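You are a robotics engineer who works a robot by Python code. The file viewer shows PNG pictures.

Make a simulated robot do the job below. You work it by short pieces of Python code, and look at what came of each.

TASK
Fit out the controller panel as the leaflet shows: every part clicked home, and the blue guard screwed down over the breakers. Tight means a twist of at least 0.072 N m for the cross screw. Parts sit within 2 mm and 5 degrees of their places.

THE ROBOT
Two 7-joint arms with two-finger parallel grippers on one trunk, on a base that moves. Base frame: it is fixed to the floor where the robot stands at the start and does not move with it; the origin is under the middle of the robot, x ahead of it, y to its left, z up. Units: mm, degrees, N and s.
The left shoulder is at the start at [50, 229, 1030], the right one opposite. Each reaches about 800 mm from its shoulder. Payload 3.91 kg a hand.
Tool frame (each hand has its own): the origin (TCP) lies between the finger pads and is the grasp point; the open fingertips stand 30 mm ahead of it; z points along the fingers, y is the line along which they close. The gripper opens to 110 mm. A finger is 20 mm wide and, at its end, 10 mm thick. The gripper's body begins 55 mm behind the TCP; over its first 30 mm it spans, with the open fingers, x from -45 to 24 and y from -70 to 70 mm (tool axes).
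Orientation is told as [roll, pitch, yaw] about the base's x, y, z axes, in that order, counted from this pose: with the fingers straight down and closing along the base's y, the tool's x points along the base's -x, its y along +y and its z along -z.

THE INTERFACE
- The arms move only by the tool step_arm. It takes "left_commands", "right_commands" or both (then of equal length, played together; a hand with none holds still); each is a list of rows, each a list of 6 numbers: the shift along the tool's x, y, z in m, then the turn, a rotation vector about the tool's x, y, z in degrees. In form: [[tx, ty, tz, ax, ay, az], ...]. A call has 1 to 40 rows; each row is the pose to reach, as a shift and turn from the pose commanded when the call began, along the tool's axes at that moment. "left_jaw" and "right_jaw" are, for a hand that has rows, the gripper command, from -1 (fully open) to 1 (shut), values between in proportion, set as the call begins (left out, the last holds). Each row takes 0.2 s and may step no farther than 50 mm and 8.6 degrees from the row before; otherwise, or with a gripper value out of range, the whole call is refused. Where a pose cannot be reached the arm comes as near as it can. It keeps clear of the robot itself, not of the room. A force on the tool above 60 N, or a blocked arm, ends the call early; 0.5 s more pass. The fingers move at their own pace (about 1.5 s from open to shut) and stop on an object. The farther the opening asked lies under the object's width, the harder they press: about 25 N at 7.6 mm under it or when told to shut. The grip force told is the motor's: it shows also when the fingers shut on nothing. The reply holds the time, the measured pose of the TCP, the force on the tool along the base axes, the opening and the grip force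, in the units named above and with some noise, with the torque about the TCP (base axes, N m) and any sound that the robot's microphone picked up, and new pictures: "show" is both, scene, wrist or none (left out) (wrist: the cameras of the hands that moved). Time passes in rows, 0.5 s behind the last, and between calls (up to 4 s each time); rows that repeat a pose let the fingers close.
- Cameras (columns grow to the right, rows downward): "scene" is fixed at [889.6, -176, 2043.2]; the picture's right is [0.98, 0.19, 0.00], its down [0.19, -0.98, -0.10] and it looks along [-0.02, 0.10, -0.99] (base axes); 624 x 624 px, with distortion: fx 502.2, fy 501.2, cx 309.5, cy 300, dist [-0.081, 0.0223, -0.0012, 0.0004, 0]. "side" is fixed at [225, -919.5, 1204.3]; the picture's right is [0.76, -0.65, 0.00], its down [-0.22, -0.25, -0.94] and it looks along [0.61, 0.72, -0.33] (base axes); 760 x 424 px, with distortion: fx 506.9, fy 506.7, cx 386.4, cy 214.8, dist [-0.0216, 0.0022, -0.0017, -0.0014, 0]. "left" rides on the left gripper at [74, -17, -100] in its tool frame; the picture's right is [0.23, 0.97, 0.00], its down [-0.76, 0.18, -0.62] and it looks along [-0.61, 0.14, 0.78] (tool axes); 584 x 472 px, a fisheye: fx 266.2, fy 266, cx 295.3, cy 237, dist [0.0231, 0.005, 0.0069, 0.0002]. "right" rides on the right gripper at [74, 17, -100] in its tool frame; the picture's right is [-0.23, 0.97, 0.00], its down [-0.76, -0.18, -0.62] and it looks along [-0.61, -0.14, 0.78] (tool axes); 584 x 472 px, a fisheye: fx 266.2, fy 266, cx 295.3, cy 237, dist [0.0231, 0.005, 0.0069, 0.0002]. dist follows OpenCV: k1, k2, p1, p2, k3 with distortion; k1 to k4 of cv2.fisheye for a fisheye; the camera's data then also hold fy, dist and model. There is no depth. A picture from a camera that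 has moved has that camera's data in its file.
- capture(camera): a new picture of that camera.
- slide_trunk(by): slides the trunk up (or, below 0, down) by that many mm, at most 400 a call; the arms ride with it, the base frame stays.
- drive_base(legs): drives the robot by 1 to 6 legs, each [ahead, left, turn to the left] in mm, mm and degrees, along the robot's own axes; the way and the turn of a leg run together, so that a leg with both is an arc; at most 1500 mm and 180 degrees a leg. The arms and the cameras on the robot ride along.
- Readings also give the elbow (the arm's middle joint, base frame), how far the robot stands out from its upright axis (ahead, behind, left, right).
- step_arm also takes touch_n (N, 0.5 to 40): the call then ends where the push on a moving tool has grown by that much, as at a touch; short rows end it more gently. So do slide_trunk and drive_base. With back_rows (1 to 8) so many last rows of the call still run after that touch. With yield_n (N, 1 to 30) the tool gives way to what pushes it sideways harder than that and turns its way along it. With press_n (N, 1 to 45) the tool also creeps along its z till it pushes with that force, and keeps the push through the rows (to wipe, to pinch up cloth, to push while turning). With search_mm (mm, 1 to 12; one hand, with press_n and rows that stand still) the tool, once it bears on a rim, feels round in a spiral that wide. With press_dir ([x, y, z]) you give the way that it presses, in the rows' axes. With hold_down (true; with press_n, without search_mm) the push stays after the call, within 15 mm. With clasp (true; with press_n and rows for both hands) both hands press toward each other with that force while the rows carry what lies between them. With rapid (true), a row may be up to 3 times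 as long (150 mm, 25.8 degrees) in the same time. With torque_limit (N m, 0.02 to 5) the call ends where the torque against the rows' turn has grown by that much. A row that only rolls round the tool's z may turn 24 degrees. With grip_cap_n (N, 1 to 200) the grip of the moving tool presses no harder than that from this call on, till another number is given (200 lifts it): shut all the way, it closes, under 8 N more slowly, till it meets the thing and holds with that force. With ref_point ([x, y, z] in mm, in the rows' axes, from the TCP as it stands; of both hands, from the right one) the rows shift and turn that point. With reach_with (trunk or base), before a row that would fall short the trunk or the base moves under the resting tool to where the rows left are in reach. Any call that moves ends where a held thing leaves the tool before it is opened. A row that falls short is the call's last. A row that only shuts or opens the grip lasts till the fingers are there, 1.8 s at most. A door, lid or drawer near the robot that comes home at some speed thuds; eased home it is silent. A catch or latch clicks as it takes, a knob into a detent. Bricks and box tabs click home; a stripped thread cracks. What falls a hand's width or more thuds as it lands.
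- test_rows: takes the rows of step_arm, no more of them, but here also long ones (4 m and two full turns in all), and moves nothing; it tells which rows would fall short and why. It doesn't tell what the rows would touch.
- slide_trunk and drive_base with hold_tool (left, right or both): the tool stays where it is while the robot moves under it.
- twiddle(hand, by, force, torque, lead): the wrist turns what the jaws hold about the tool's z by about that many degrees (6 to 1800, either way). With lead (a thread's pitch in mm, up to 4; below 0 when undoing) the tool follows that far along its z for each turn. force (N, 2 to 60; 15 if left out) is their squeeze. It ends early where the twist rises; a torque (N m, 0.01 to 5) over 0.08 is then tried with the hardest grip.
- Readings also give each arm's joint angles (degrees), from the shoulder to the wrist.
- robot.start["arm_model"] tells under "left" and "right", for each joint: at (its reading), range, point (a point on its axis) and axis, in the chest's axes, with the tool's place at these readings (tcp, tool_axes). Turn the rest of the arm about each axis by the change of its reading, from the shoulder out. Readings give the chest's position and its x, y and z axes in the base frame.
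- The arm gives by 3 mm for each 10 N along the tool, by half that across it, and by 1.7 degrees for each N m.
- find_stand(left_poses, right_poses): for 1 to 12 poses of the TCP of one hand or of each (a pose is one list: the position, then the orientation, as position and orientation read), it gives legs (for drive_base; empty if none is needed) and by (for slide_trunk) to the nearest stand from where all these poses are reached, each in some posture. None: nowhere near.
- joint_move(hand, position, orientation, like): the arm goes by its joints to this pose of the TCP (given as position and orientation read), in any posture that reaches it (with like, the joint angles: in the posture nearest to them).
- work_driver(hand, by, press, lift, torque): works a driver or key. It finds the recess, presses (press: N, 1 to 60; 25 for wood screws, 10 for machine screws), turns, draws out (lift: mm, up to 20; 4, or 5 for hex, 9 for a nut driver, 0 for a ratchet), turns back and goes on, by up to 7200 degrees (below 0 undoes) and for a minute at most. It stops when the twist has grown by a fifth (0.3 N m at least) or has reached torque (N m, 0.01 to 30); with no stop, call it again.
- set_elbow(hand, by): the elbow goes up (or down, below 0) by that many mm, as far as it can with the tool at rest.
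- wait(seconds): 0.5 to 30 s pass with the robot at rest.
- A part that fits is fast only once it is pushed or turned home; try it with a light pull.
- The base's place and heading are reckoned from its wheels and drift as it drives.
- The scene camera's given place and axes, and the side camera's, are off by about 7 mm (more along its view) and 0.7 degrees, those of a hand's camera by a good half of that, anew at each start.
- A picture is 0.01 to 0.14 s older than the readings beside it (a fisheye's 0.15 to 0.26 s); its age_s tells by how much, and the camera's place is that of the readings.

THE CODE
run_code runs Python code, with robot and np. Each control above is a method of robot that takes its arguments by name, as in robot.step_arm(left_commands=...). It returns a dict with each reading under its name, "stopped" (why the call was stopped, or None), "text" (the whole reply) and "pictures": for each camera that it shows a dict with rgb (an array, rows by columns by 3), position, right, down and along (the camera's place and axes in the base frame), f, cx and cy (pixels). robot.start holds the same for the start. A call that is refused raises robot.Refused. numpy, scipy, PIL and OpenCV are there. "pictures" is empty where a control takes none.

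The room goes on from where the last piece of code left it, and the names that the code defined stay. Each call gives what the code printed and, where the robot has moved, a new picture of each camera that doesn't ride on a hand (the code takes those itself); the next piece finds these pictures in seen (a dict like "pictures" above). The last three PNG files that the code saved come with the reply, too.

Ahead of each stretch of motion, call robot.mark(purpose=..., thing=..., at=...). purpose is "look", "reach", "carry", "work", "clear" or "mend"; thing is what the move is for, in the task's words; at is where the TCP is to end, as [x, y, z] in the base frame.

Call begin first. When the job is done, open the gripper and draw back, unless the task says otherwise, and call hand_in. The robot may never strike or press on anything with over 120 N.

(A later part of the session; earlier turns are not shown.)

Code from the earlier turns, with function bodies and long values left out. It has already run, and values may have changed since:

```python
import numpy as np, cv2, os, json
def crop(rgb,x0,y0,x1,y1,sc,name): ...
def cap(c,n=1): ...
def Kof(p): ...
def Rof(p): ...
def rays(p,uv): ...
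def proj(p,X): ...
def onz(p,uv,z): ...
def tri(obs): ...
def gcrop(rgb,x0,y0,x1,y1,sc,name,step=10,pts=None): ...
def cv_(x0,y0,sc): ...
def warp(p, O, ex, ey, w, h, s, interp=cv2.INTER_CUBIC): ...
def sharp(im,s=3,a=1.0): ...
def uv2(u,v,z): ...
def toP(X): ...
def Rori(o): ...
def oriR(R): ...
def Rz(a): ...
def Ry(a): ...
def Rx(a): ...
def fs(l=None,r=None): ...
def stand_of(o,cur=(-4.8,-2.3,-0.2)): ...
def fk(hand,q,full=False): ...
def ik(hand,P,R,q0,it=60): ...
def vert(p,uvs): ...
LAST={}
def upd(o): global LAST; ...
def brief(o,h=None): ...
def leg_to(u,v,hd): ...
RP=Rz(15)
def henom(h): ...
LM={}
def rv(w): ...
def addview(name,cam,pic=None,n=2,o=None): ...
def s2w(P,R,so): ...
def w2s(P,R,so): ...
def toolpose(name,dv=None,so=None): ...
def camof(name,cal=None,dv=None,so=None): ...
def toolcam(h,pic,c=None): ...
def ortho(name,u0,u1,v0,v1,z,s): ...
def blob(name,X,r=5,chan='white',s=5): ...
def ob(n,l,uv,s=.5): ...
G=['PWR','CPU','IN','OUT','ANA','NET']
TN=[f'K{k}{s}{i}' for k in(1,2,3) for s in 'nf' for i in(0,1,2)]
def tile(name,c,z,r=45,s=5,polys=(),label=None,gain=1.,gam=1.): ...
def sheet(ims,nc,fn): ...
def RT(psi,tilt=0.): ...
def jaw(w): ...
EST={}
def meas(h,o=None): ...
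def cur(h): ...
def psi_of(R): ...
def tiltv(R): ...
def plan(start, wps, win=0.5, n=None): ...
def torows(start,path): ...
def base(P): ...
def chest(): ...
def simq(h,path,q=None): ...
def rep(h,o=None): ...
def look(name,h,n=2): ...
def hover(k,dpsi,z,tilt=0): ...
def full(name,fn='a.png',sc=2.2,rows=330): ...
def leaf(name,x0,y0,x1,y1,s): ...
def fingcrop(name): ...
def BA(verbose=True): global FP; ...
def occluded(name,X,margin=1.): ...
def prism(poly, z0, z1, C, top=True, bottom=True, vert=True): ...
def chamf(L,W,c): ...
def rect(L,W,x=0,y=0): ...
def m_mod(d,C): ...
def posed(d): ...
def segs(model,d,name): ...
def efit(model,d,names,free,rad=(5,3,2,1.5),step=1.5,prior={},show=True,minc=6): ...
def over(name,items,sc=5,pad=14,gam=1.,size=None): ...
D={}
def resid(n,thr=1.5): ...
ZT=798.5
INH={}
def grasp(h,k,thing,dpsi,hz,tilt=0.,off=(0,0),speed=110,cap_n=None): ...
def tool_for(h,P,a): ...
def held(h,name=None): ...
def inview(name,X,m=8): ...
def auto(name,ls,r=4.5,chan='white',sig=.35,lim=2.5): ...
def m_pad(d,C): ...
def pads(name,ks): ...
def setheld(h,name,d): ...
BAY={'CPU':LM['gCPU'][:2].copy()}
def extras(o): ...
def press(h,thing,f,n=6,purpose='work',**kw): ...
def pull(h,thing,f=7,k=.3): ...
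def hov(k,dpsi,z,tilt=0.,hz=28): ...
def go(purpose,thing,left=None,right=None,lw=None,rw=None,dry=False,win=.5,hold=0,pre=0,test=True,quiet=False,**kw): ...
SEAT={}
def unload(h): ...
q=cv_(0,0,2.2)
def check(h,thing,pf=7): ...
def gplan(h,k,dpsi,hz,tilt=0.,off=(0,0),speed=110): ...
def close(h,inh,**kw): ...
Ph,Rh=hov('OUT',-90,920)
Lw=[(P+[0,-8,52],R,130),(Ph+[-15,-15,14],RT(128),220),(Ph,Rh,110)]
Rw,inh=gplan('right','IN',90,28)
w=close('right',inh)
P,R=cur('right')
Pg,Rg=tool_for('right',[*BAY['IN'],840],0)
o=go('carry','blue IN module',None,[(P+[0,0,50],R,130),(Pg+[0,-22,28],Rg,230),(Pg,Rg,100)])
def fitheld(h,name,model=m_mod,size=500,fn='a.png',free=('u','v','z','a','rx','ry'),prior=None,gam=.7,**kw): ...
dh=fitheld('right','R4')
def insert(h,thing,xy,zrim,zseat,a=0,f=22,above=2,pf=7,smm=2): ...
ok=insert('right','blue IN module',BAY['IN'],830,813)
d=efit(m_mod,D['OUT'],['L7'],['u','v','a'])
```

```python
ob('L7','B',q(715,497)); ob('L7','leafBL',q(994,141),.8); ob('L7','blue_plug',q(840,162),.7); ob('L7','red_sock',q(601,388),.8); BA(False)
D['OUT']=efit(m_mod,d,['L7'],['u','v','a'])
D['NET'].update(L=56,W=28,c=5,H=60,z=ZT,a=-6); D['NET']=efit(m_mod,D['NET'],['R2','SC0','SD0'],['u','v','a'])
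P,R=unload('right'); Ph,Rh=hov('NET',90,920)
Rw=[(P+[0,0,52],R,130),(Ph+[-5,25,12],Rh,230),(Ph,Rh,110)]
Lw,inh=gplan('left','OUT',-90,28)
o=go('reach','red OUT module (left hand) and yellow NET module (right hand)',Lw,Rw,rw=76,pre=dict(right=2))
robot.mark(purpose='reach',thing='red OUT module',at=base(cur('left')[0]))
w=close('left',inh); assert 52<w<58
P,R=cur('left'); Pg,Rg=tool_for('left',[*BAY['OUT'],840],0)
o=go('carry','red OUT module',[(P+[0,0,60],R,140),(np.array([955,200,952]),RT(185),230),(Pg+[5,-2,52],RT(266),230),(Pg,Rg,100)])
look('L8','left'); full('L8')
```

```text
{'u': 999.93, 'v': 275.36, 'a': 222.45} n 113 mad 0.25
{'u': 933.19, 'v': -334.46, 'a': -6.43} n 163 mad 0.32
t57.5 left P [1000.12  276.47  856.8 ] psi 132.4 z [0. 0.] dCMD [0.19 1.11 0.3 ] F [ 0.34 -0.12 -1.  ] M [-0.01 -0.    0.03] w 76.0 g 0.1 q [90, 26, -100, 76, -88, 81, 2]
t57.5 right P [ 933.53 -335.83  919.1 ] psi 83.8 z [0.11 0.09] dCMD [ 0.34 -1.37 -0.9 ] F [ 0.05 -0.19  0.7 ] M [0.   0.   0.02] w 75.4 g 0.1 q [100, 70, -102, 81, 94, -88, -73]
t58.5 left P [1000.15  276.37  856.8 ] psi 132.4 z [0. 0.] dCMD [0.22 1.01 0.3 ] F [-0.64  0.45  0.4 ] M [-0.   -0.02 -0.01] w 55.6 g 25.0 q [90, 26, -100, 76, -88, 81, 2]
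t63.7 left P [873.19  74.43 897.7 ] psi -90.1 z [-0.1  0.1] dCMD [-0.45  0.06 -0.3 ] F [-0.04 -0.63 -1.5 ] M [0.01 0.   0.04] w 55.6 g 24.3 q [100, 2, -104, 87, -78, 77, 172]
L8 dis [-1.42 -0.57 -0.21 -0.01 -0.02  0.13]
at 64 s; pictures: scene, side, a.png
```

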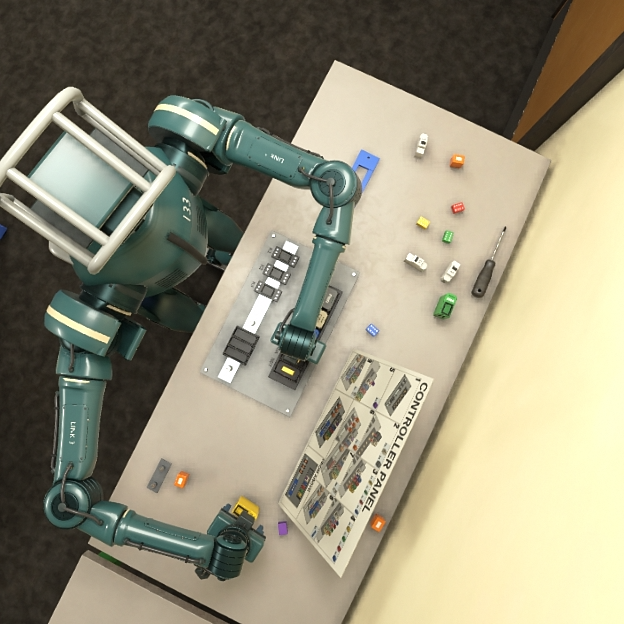

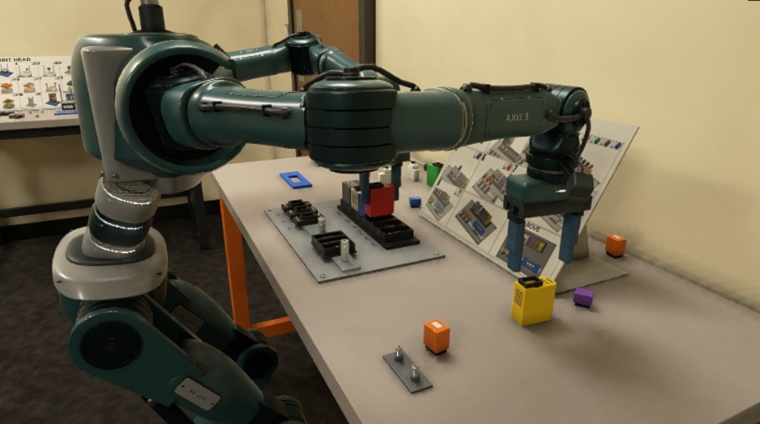

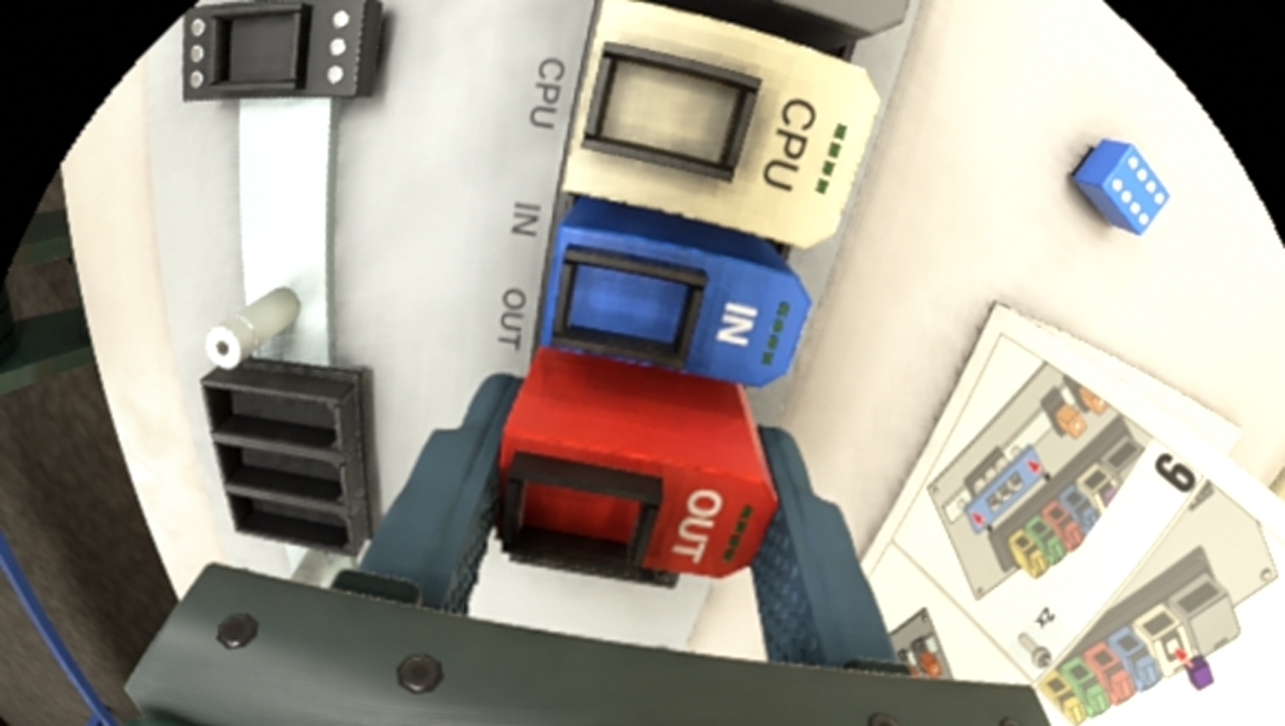

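```python
ob('L8','post1',q(223,348)); ob('L8','leafBL',q(997,301),.8); ob('L8','blue_plug',q(1140,196),.7); print(auto('L8',TN[12:],lim=3.5)); BA()
def m_top(d,C): return prism(chamf(d['L'],d['W'],d['c']),0,d['H'],C,bottom=False,vert=False)
def m_sock(d,C):
    r=rect(d['sl'],d['sw'],d['sx']); return prism(r,d['H'],d['H']+d['sh'],C,bottom=True,vert=False)
def m_modS(d,C,bottom=True):
    S=prism(chamf(d['L'],d['W'],d['c']),0,d['H'],C,bottom=bottom); r=rect(d['sl'],d['sw'],d['sx']); out=[]
    lo=np.r_[r.min(0),d['H']-.5]-[1,1,0]; hi=np.r_[r.max(0),d['H']+d['sh']]+[1,1,.5]
    for a,b in S:
        for f in range(4 if abs(a[2]-b[2])<1 and np.linalg.norm(b-a)>40 else 1):
            k=4 if abs(a[2]-b[2])<1 and np.linalg.norm(b-a)>40 else 1
            A,B=a+(b-a)*f/k,a+(b-a)*(f+1)/k; Dv=(A+B)/2-C; t1=(lo-C)/Dv; t2=(hi-C)/Dv
            ta,tb=np.minimum(t1,t2).max(),np.maximum(t1,t2).min()
            if not(ta<tb and ta<1.0): out.append((A,B))
    return out+m_sock(d,C)
SK=dict(sl=29,sw=21,sx=-11,sh=6)
dc=efit(m_top,dict(u=873.5,v=149.8,z=813,a=0,L=56,W=40,c=5,H=60),['L8'],['u','v','z','a'])
di=efit(m_top,dict(u=873.5,v=109.2,z=813,a=0,L=56,W=28,c=5,H=60),['L8'],['u','v'])
sheet([tile('L8',(868,130),879,42,8.3,gam=.7),over('L8',[(m_top,dc),(m_top,di),(m_mod,held('left','L8'))],size=700,gam=.7)],2,'a.png')
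```

```text
[('K3n2', [1.1, -0.7]), ('K3f1', [0.8, -0.8]), ('K3f2', [0.7, -0.7])]
left [-1.3   4.    3.17 -0.07 -0.13  0.22] +- [0.38 0.26 0.43 0.07 0.09 0.07]
right [ 4.38 -2.82  0.36  0.09 -0.11  0.47] +- [0.47 0.32 0.51 0.09 0.11 0.07]
FP [-0.25  1.17] {'R1': 1.4, 'R4': 0.3, 'L7': 0.55, 'L8': 1.07, 'fing': 0.51}  DV L8 [-0.27  0.31  0.31  0.01  0.01  0.02]
{'u': 873.69, 'v': 149.51, 'z': 812.95, 'a': -0.49} n 136 mad 0.14
{'u': 872.4, 'v': 109.07} n 91 mad 0.39
at 64 s; pictures: a.png
```

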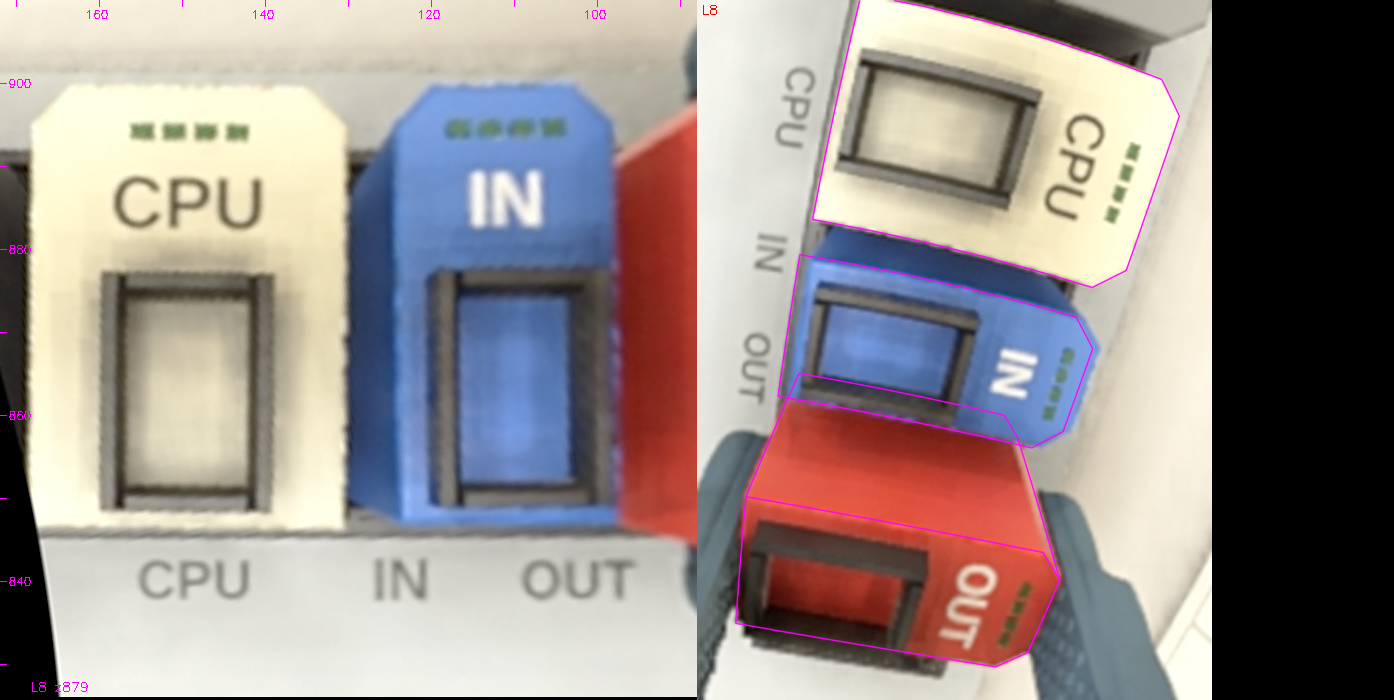

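```python
SK=dict(sl=28.7,sw=20.7,sx=-10.7,sh=6)
for k in G[1:]: D[k].update(SK)
m_modN=lambda d,C: m_modS(d,C,False)
dh=fitheld('left','L8',m_modN,free=('u','v'),rad=(3,2,1.5))
BAY['OUT']=LM['gOUT'][:2].copy(); print(BAY['OUT'])
assert np.linalg.norm(np.array([dh['u'],dh['v']])-BAY['OUT'])<4
ok=insert('left','red OUT module',BAY['OUT'],830,813); print(ok)
D['ANA']=efit(m_modS,dict(D['ANA'],a=92),['L7','SC0','L5'],['u','v','a'])
look('R5','right'); D['NET']=efit(m_modS,D['NET'],['R5'],['u','v','a']); full('R5','b.png')
sheet([over(n,[(m_modS,D['ANA'])],size=400) for n in('L7','SC0')]+[over('R5',[(m_modS,D['NET'])],size=400)],3,'c.png')
```

```text
{'u': 872.36, 'v': 73.44} n 163 mad 0.39
in hand [-0.71 -0.15 58.  ] was [ 0.  0. 58.]
[873.74  74.29]
t64.6 left P [875.04  75.65 888.8 ] psi -90.1 z [-0.1  0.1] dCMD [ 1.14  0.65 -1.2 ] F [-0.39 -0.1  -1.8 ] M [ 0.   -0.04 -0.02] w 55.6 g 24.8 q [100, 2, -104, 87, -79, 77, 172]
t68.2 left P [874.72  74.12 869.  ] psi -90.2 z [ 0.1 -0.4] dCMD [  0.83  -0.88 -21.  ] F [-2.9  -1.92 -0.4 ] M [ 0.04 -0.04  0.05] w 55.6 g 25.1 q [98, 2, -106, 87, -81, 75, 172]
  >> {'stopped': 'stopped in row 6 (left hand): it sank and bears again, or is held from two sides; the commanded pose is now the measured one', 'the left tool went since the first touch': [-0.1, 0.0, -11.4], 'heard': 'snap'}
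bottom z 811.0
t68.8 left P [874.72  74.12 869.  ] psi -90.2 z [ 0.1 -0.3] dCMD [  0.83  -0.88 -21.  ] F [-1.54  0.73 -5.  ] M [-0.03 -0.02 -0.01] w 55.6 g 25.1 q [98, 2, -106, 87, -81, 75, 172]
pull: rose 0.0 mm, F -5.0
HOLDS
True
{'u': 1152.59, 'v': 316.56, 'a': 93.42} n 246 mad 0.30
R5 dis [-0.21  0.37  0.96  0.01 -0.09 -0.24]
{'u': 932.74, 'v': -333.19, 'a': -6.6} n 155 mad 0.25
at 69 s; pictures: scene, side, a.png, b.png, c.png
```

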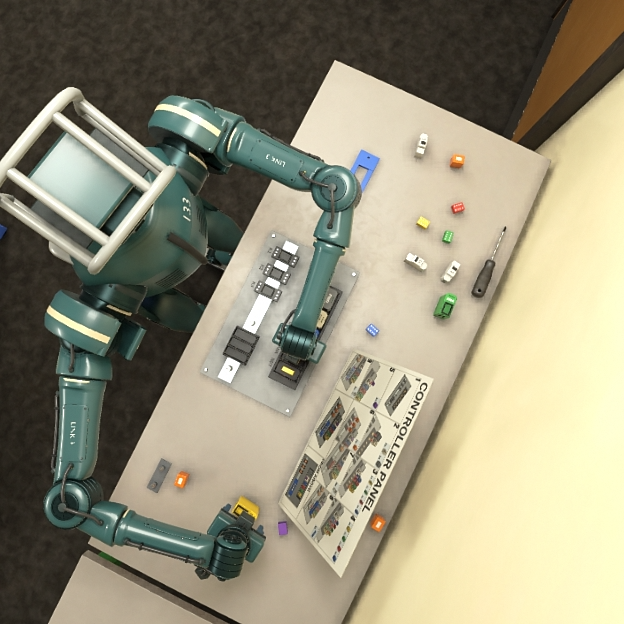

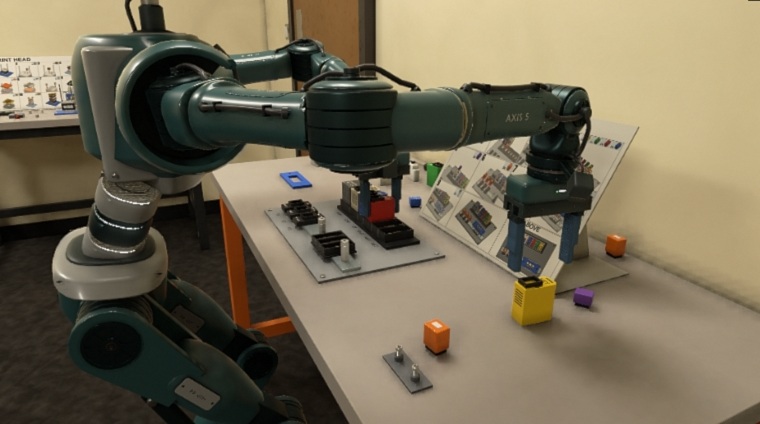

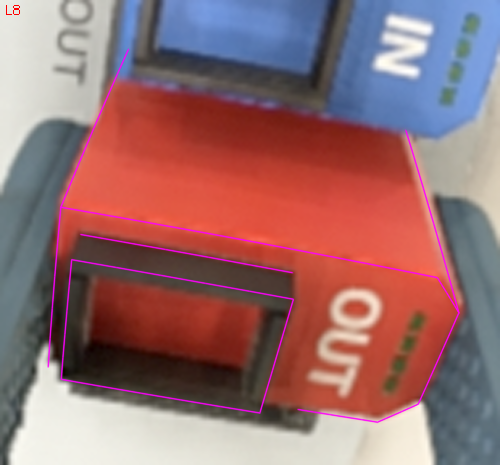

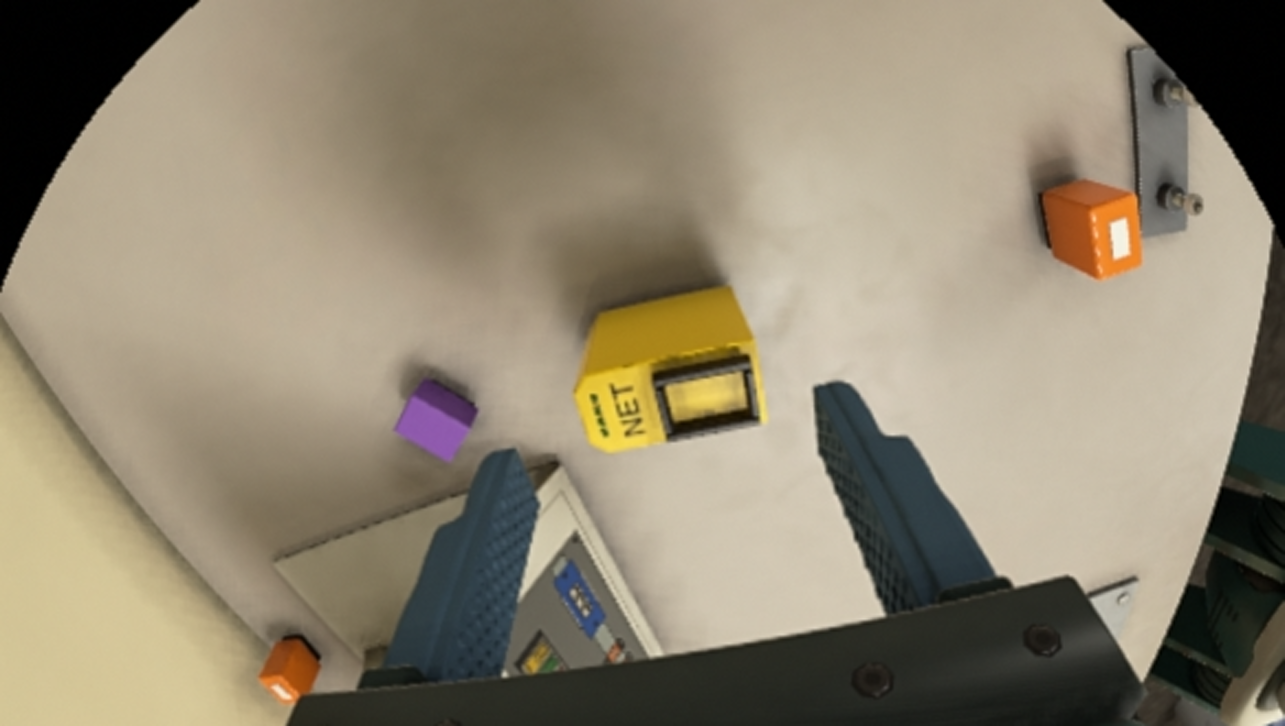

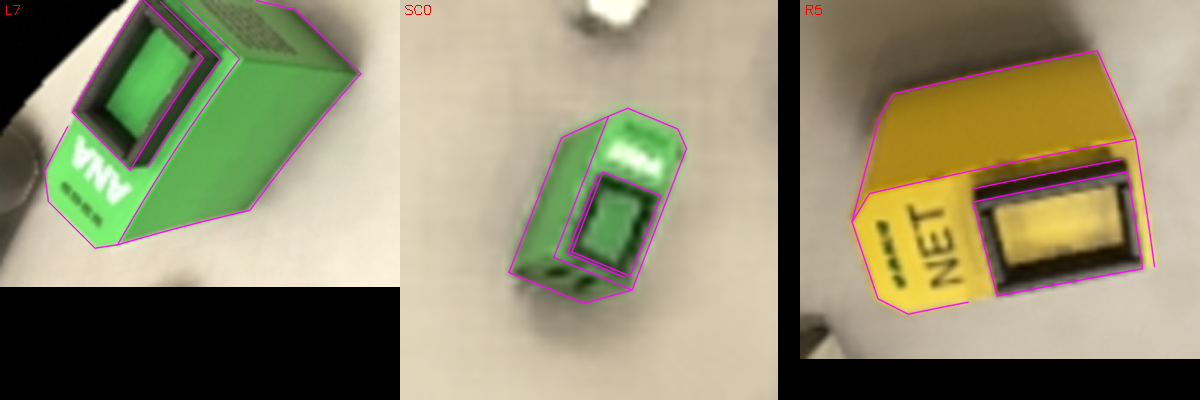

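```python
def hov(k,dpsi,z,tilt=0.,hz=28,off=(0,0)):
    d=D[k]; R=RT(d['a']+dpsi,tilt); G=np.array([d['u'],d['v'],ZT])+Rz(d['a'])@np.r_[off,hz]-R[:,2]*30
    return G-R[:,2]*(z-G[2])/-R[2,2],R
P,R=unload('left'); Ph,Rh=hov('ANA',90,918,18,off=(0,-4))
Lw=[(P+[0,0,55],R,130),(np.array([960,230,945]),RT(225,9),230),(Ph-Rh[:,2]*18+[-10,-5,0],RT(186,17),230),(Ph,Rh,100)]
o=go('reach','green ANA module',Lw,lw=68,pre=2)
look('L9','left'); d=efit(m_modS,D['ANA'],['L9'],['u','v','a']); full('L9'); sheet([over('L9',[(m_modS,d)],size=450)],1,'b.png')
```

```text
t73.7 left P [1127.27  315.82  917.6 ] psi -176.5 z [17.48  1.17] dCMD [ 0.36  0.79 -0.4 ] F [-0.41 -0.01 -0.5 ] M [-0.01 -0.03  0.01] w 67.6 g 0.0 q [95, 19, -102, 53, -91, 71, 38]
L9 dis [-1.14  1.47 -0.56 -0.11 -0.08  0.31]
{'u': 1152.21, 'v': 317.09, 'a': 93.01} n 118 mad 0.19
at 74 s; pictures: scene, side, a.png, b.png
```

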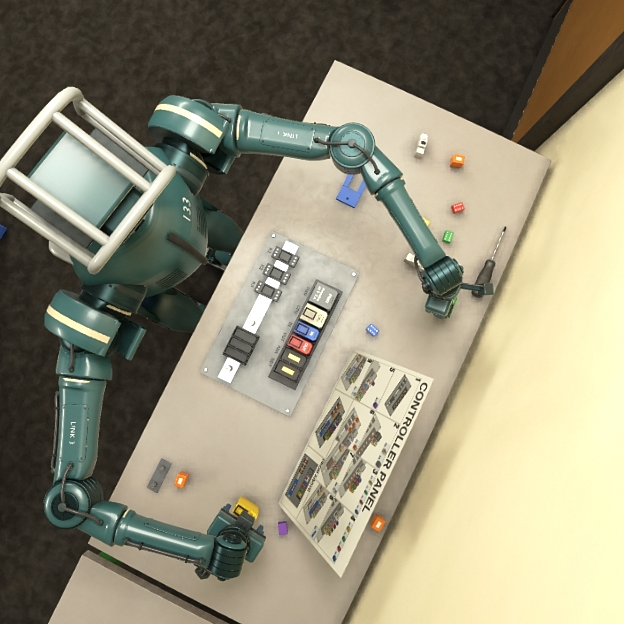

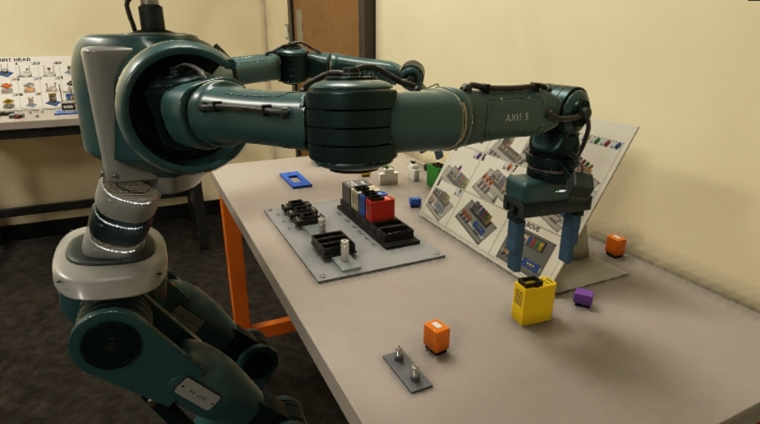

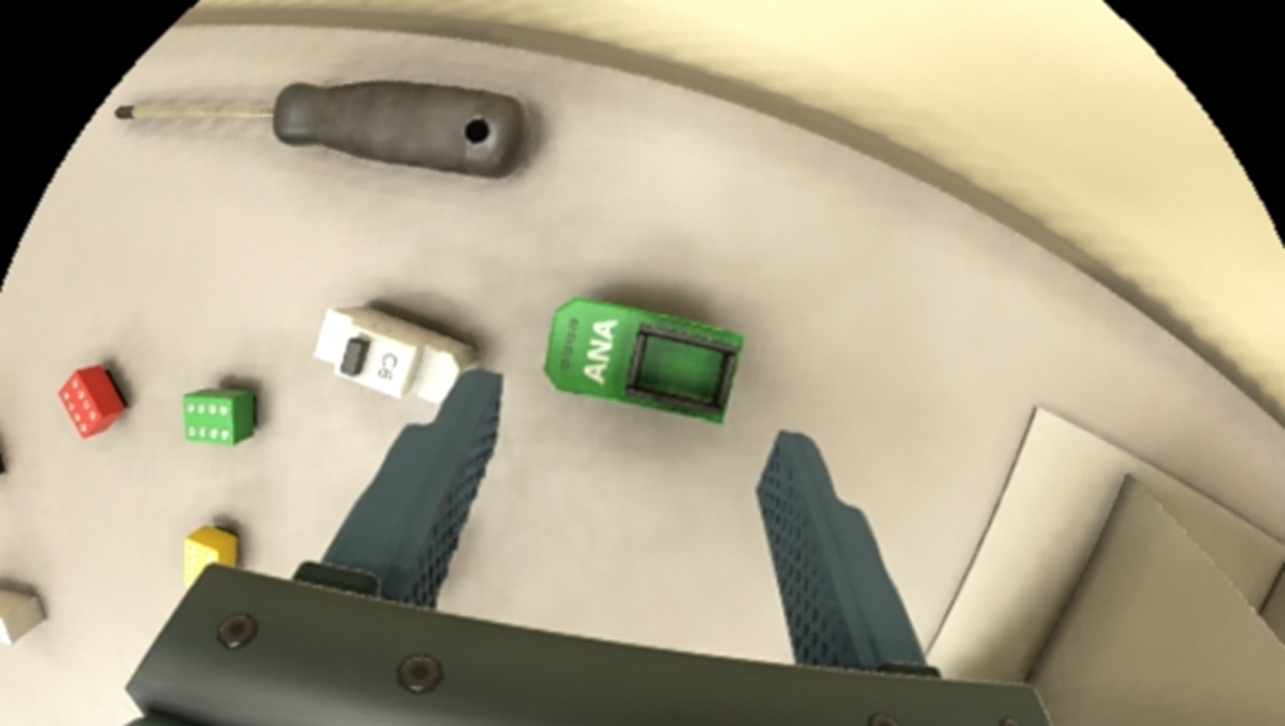

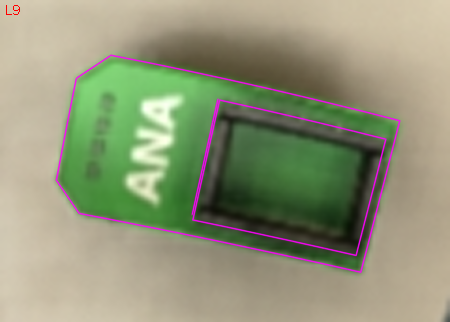

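```python
bk=onz(camof('L9'),[q(477,360),q(470,347)],ZT); print(bk); assert bk[:,1].min()>366
D['ANA']=d
Lw,inh=gplan('left','ANA',90,28,18,off=(0,-4))
o=go('reach','green ANA module',Lw,win=.4)
w=close('left',inh); assert 52<w<58
P,R=cur('left'); Pg,Rg=tool_for('left',[*LM['gANA'][:2],840],0)
o=go('carry','green ANA module',[(P+[-14,0,62],R,140),(np.array([1000,255,950]),RT(140,18),230),(Pg+[18,25,52],RT(95,18),230),(Pg+[0,0,42],Rg,150),(Pg,Rg,100)])
look('L10','left'); full('L10')
```

```text
[[1131.3   376.63  798.5 ]
 [1135.8   380.59  798.5 ]]
t75.2 left P [1146.27  318.32  855.2 ] psi -177.3 z [17.61  0.46] dCMD [-0.67  1.51  0.17] F [-0.6  -0.47 -1.1 ] M [-0.01  0.02 -0.02] w 67.6 g 0.1 q [88, 14, -102, 40, -91, 65, 31]
t76.3 left P [1146.37  318.35  855.4 ] psi -177.4 z [17.5   0.63] dCMD [-0.58  1.53  0.37] F [-0.17  0.26 -0.3 ] M [-0.01  0.01  0.01] w 55.5 g 25.3 q [88, 14, -102, 40, -91, 65, 31]
t80.4 left P [871.44  45.81 896.1 ] psi 89.9 z [ -0.13 -17.61] dCMD [-2.43  1.12 -0.43] F [ 0.02  0.32 -2.2 ] M [-0.    0.01  0.  ] w 55.5 g 24.5 q [92, 8, -97, 92, -85, 66, -8]
L10 dis [ 0.99 -1.08 -0.57 -0.13 -0.08  0.14]
at 80 s; pictures: scene, side, a.png
```

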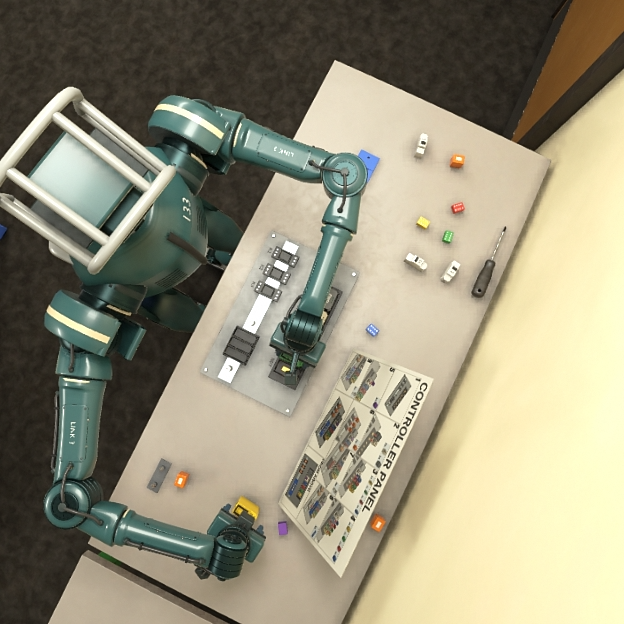

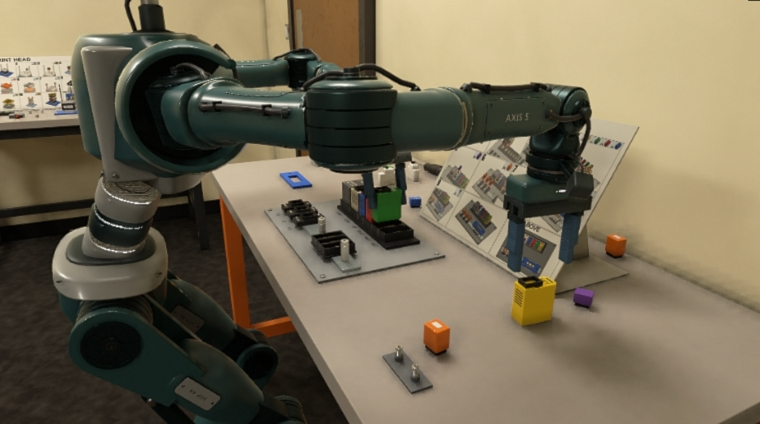

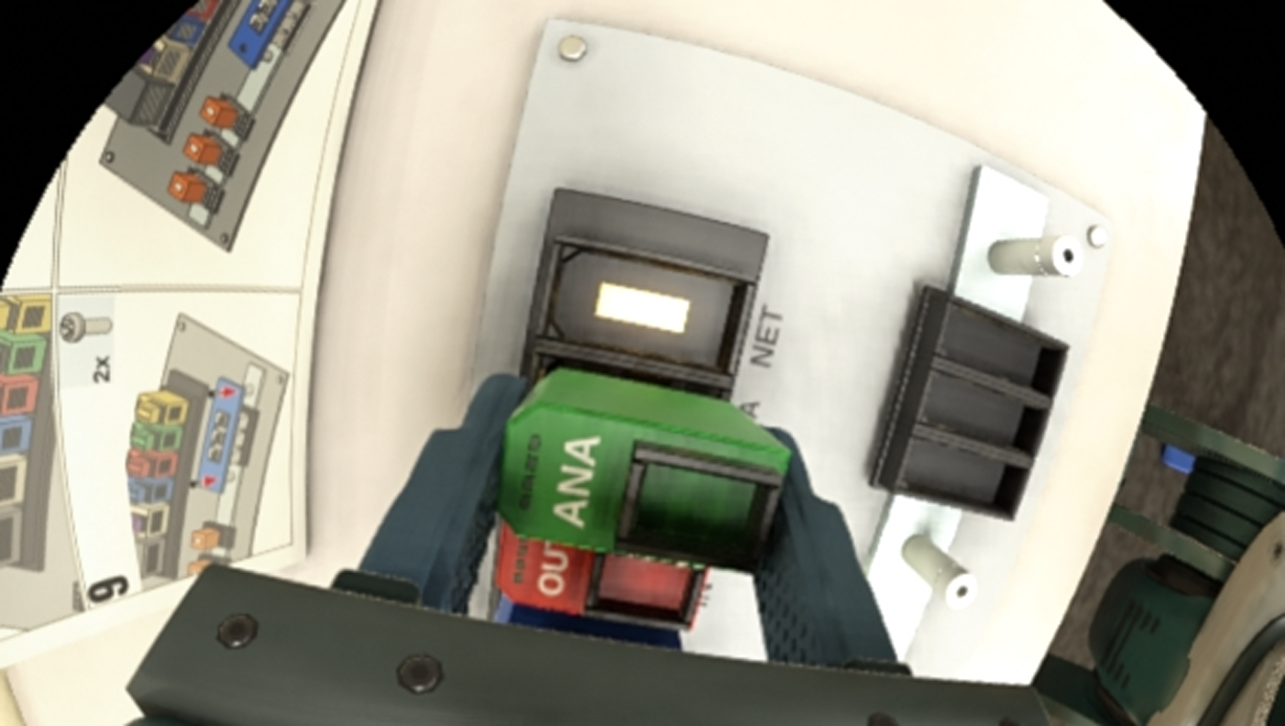

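```python
for l,x in dict(D=(572,47),C=(1098,236),post2=(1068,256),post1=(962,591),bpNETfront=(768,233),bpNETback=(555,187)).items(): ob('L10',l,q(*x),.5)
pads('L10',['NET']); BA(); print(resid('L10',1))
dh=fitheld('left','L10',m_modS,free=('u','v','rx'),prior=dict(rx=.2),rad=(3,2,1.5))
BAY['ANA']=LM['gANA'][:2].copy(); print(BAY['ANA'])
assert np.linalg.norm(np.array([dh['u'],dh['v']])-BAY['ANA'])<4
ok=insert('left','green ANA module',BAY['ANA'],830,813); print(ok)
def m_plug(d,C): return prism(rect(d['L'],d['W']),d['h0'],d['H'],C)
PL=dict(L=27,W=19,h0=6,H=24,z=ZT)
D['pB']=efit(m_plug,dict(PL,u=LM['blue_plug'][0],v=LM['blue_plug'][1],a=-10),['L3','L5','L7','L8','R4','SC0'],['u','v','a','L','W','h0','H'])
sheet([over(n,[(m_plug,D['pB'])],size=300,pad=8) for n in['L3','L5','L7','L8','R4','SC0']],3,'b.png')
```

```text
NET [ 0.06  0.23 29.82 11.29  0.03]
left [-1.13  3.95  3.11 -0.08 -0.18  0.21] +- [0.36 0.25 0.41 0.07 0.09 0.06]
right [ 4.51 -2.79  0.36  0.1  -0.15  0.46] +- [0.46 0.31 0.5  0.09 0.11 0.07]
FP [-0.23  1.2 ] {'R1': 1.42, 'L7': 0.57, 'L8': 1.05, 'L10': 0.52, 'fing': 0.51}  DV L10 [-0.13 -0.05  0.63  0.    0.02  0.  ]
{}
{'u': 871.4, 'v': 40.54, 'rx': -0.07} n 178 mad 0.48
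in hand [-12.81   0.37  55.28] was [-12.46  -0.    55.39]
[873.9   39.42]
t81.3 left P [875.82  46.05 888.7 ] psi 89.9 z [ -0.13 -17.61] dCMD [1.55 1.87 0.16] F [ 0.59 -0.26 -0.7 ] M [0.01 0.01 0.01] w 55.5 g 24.1 q [92, 8, -97, 92, -86, 65, -8]
t85.0 left P [874.36  44.93 870.2 ] psi 89.8 z [ -0.33 -17.99] dCMD [  0.09   0.75 -18.34] F [-2.13 -1.71  1.1 ] M [-0.01  0.02 -0.04] w 55.5 g 25.0 q [90, 8, -98, 91, -88, 64, -9]
  >> {'stopped': 'stopped in row 6 (left hand): it sank and bears again, or is held from two sides; the commanded pose is now the measured one', 'the left tool went since the first touch': [0.2, 0.2, -10.8], 'heard': 'snap'}
bottom z 813.7
t85.5 left P [874.36  44.93 870.2 ] psi 89.8 z [ -0.33 -17.99] dCMD [  0.09   0.75 -18.34] F [-1.67 -1.48 -5.6 ] M [-0.06 -0.06 -0.01] w 55.5 g 25.0 q [90, 8, -98, 91, -88, 64, -8]
pull: rose 0.0 mm, F -5.6
HOLDS
True
{'u': 1016.93, 'v': 185.06, 'a': -15.79, 'L': 26.39, 'W': 19.25, 'h0': 4.97, 'H': 23.88} n 267 mad 0.21
at 86 s; pictures: scene, side, a.png, b.png
```

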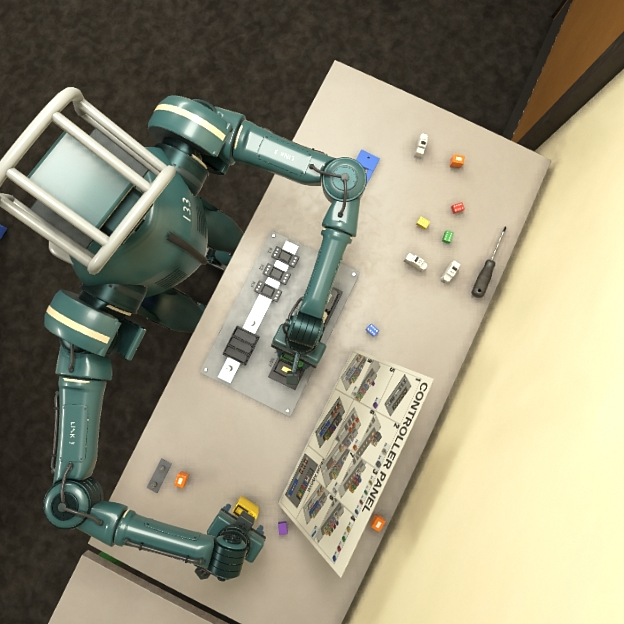

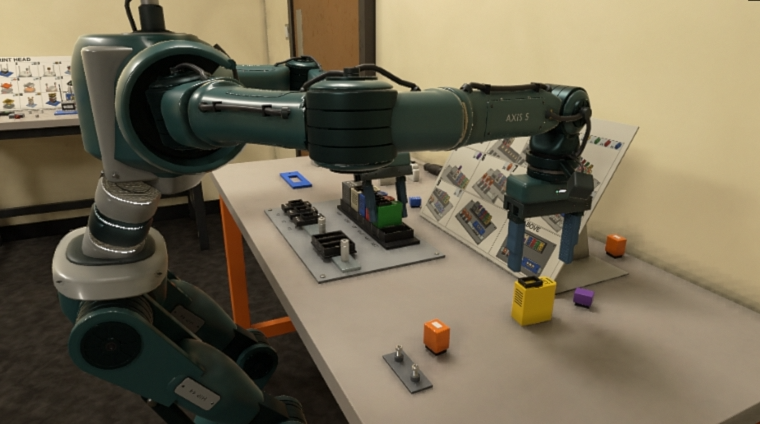

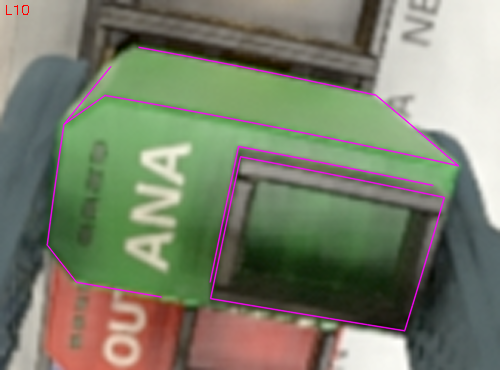

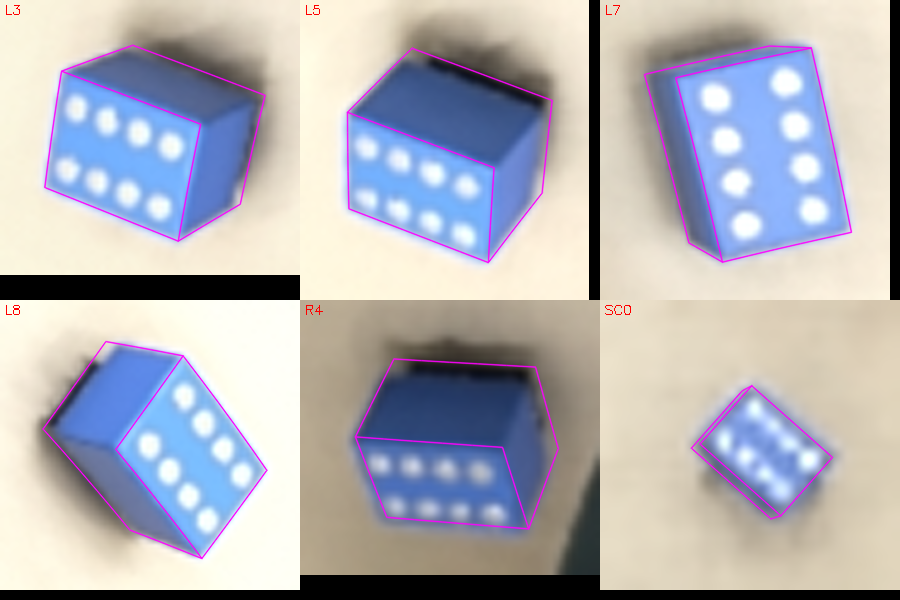

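```python
PL=dict(L=26,W=19,h0=8,H=24,z=ZT); D['pB'].update(PL)
look('R6','right'); D['NET']=efit(m_modS,D['NET'],['R6'],['u','v','a'])
P,R=unload('left'); Ph,Rh=hov('pB',90,880,hz=10)
Lw=[(P-R[:,2]*55,R,130),(np.array([960,160,940]),RT(80,4),230),(Ph+[-5,0,28],Rh,200),(Ph,Rh,100)]
Rw,inh=gplan('right','NET',90,28)
o=go('reach','blue plug (left hand) and yellow NET module (right hand)',Lw,Rw,lw=68,pre=dict(left=2))
robot.mark(purpose='reach',thing='yellow NET module',at=base(cur('right')[0]))
w=close('right',inh); assert 52<w<58
P,R=cur('right'); Pg,Rg=tool_for('right',[*LM['gNET'][:2],840],0)
o=go('carry','yellow NET module',None,[(P+[0,0,48],R,130),(Pg+[0,-25,22],Rg,230),(Pg,Rg,100)])
look('R7','right'); full('R7')
```

```text
R6 dis [-0.23  0.37  1.04  0.01 -0.07 -0.24]
{'u': 932.76, 'v': -333.41, 'a': -6.55} n 155 mad 0.25
t89.2 left P [1019.17  185.29  876.9 ] psi 74.0 z [-0.04  0.22] dCMD [ 2.24  0.24 -3.1 ] F [0.36 0.2  0.9 ] M [ 0.02 -0.03  0.03] w 67.5 g 0.0 q [92, 10, -100, 62, -84, 83, -55]
t89.2 right P [ 933.52 -332.72  855.9 ] psi 83.8 z [0.11 0.09] dCMD [ 0.77  0.69 -0.6 ] F [ 0.53  0.35 -0.6 ] M [-0.02  0.03  0.  ] w 75.4 g 0.1 q [93, 70, -103, 81, 93, -79, -72]
t90.4 right P [ 933.59 -332.6   856.  ] psi 83.8 z [0.11 0.09] dCMD [ 0.84  0.81 -0.5 ] F [-0.12  0.07 -0.9 ] M [-0.   -0.02  0.01] w 55.6 g 24.8 q [93, 70, -103, 81, 93, -79, -72]
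t93.4 right P [874.06   3.96 897.4 ] psi 90.0 z [-0.1  0.1] dCMD [ 0.21 -0.73 -0.6 ] F [ 0.27 -0.24 -1.  ] M [ 0.01 -0.01 -0.01] w 55.6 g 25.5 q [97, 40, -100, 112, 93, -82, -18]
R7 dis [-1.65  0.38  0.65 -0.11  0.01 -0.27]
at 93 s; pictures: scene, side, a.png
```

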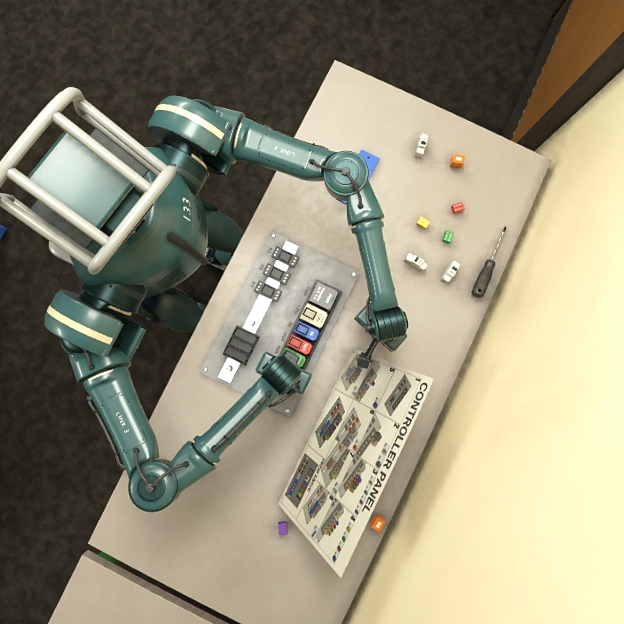

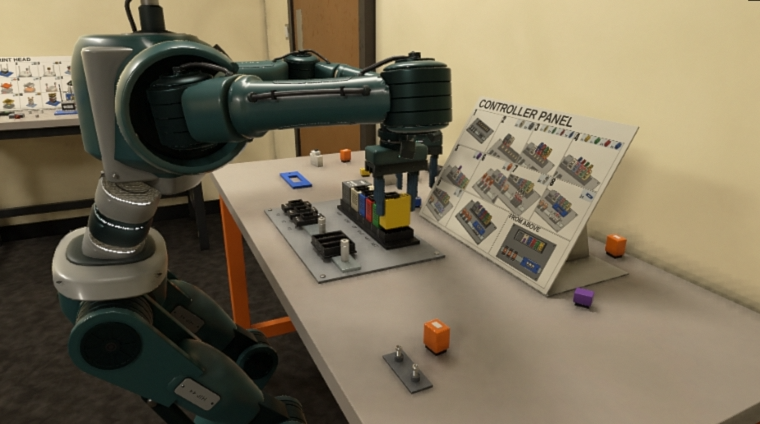

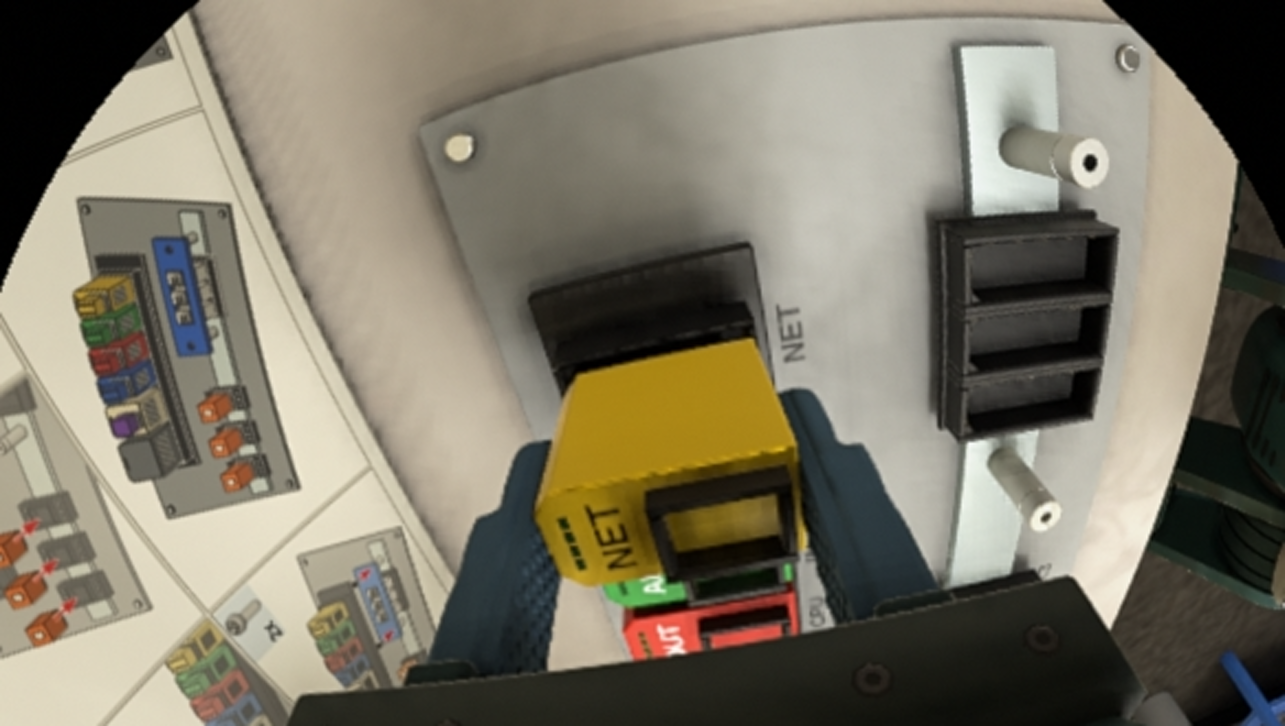

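```python
def unload(h):
    P,R=meas(h); F=RP@np.array(LAST[h+'_wrist_force']); EST[h]=(P-F*[.1,.1,.2],R)
    if h in INH: SEAT[INH[h][0]]=held(h); INH.pop(h)
    return EST[h]
for l,x in dict(D=(459,147),C=(1129,57),post2=(1090,162),post1=(1045,515)).items(): ob('R7',l,q(*x),.5)
auto('R7',['post1','post2'],3,'dark',.3); auto('L10',['post1','post2'],3,'dark',.3); BA(); print(resid('R7',.7))
dh=fitheld('right','R7',m_modS,free=('u','v'),rad=(3,2,1.5))
BAY['NET']=LM['gNET'][:2].copy(); print(BAY['NET'])
assert np.linalg.norm(np.array([dh['u'],dh['v']])-BAY['NET'])<4
ok=insert('right','yellow NET module',BAY['NET'],830,813); print(ok)
look('L11','left'); D['pB']=efit(m_plug,D['pB'],['L11'],['u','v','a']); 
def m_purp(d,C): return m_plug(d,C)
D['pP']=efit(m_plug,dict(PL,u=1029,v=-337,a=-58),['R5','R1','SC0','SD0'],['u','v','a','L','W','H'])
sheet([over('L11',[(m_plug,D['pB'])],size=300)]+[over(n,[(m_plug,D['pP'])],size=300,pad=8) for n in['R5','SC0','SD0']],4,'b.png')
```

```text
left [-1.08  3.91  3.   -0.09 -0.19  0.2 ] +- [0.35 0.25 0.41 0.07 0.08 0.06]
right [ 4.57 -2.8   0.49  0.11 -0.18  0.44] +- [0.43 0.31 0.47 0.09 0.1  0.07]
FP [-0.23  1.21] {'R1': 1.42, 'L8': 1.04, 'L10': 0.42, 'R7': 0.44, 'fing': 0.52}  DV R7 [-0.66 -0.53 -0.82  0.   -0.    0.03]
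{}
{'u': 872.87, 'v': 4.12} n 176 mad 0.36
in hand [ 0.24  0.29 58.  ] was [ 0.  0. 58.]
[873.96   4.79]
t94.1 right P [874.42   5.3  891.6 ] psi 90.0 z [-0.1  0.1] dCMD [0.17 0.27 1.6 ] F [-0.38 -0.52 -0.3 ] M [ 0.03 -0.    0.01] w 55.6 g 24.9 q [96, 40, -101, 112, 92, -82, -18]
t97.9 right P [874.44   6.03 870.4 ] psi 90.1 z [-0.1 -0. ] dCMD [  0.18   1.   -19.6 ] F [-2.8  -0.75  1.3 ] M [-0.03 -0.06 -0.01] w 55.6 g 24.8 q [94, 40, -102, 111, 90, -80, -18]
  >> {'stopped': 'stopped in row 6 (right hand): it sank and bears again, or is held from two sides; the commanded pose is now the measured one', 'the right tool went since the first touch': [0.0, 0.4, -10.8], 'heard': 'snap'}
bottom z 812.4
t98.4 right P [874.46   5.93 870.4 ] psi 90.1 z [-0.1  0.1] dCMD [  0.21   0.9  -19.6 ] F [-2.57  1.48 -3.6 ] M [ 0.04 -0.03 -0.03] w 55.6 g 25.3 q [94, 40, -102, 111, 90, -80, -18]
pull: rose 0.0 mm, F -3.6
HOLDS
True
L11 dis [ 0.85 -0.33  1.58  0.14 -0.17  0.12]
{'u': 1018.75, 'v': 185.79, 'a': -15.73} n 55 mad 0.24
{'u': 1029.71, 'v': -338.74, 'a': -56.49, 'L': 26.78, 'W': 19.65, 'H': 26.16} n 100 mad 0.22
at 98 s; pictures: scene, side, a.png, b.png
```

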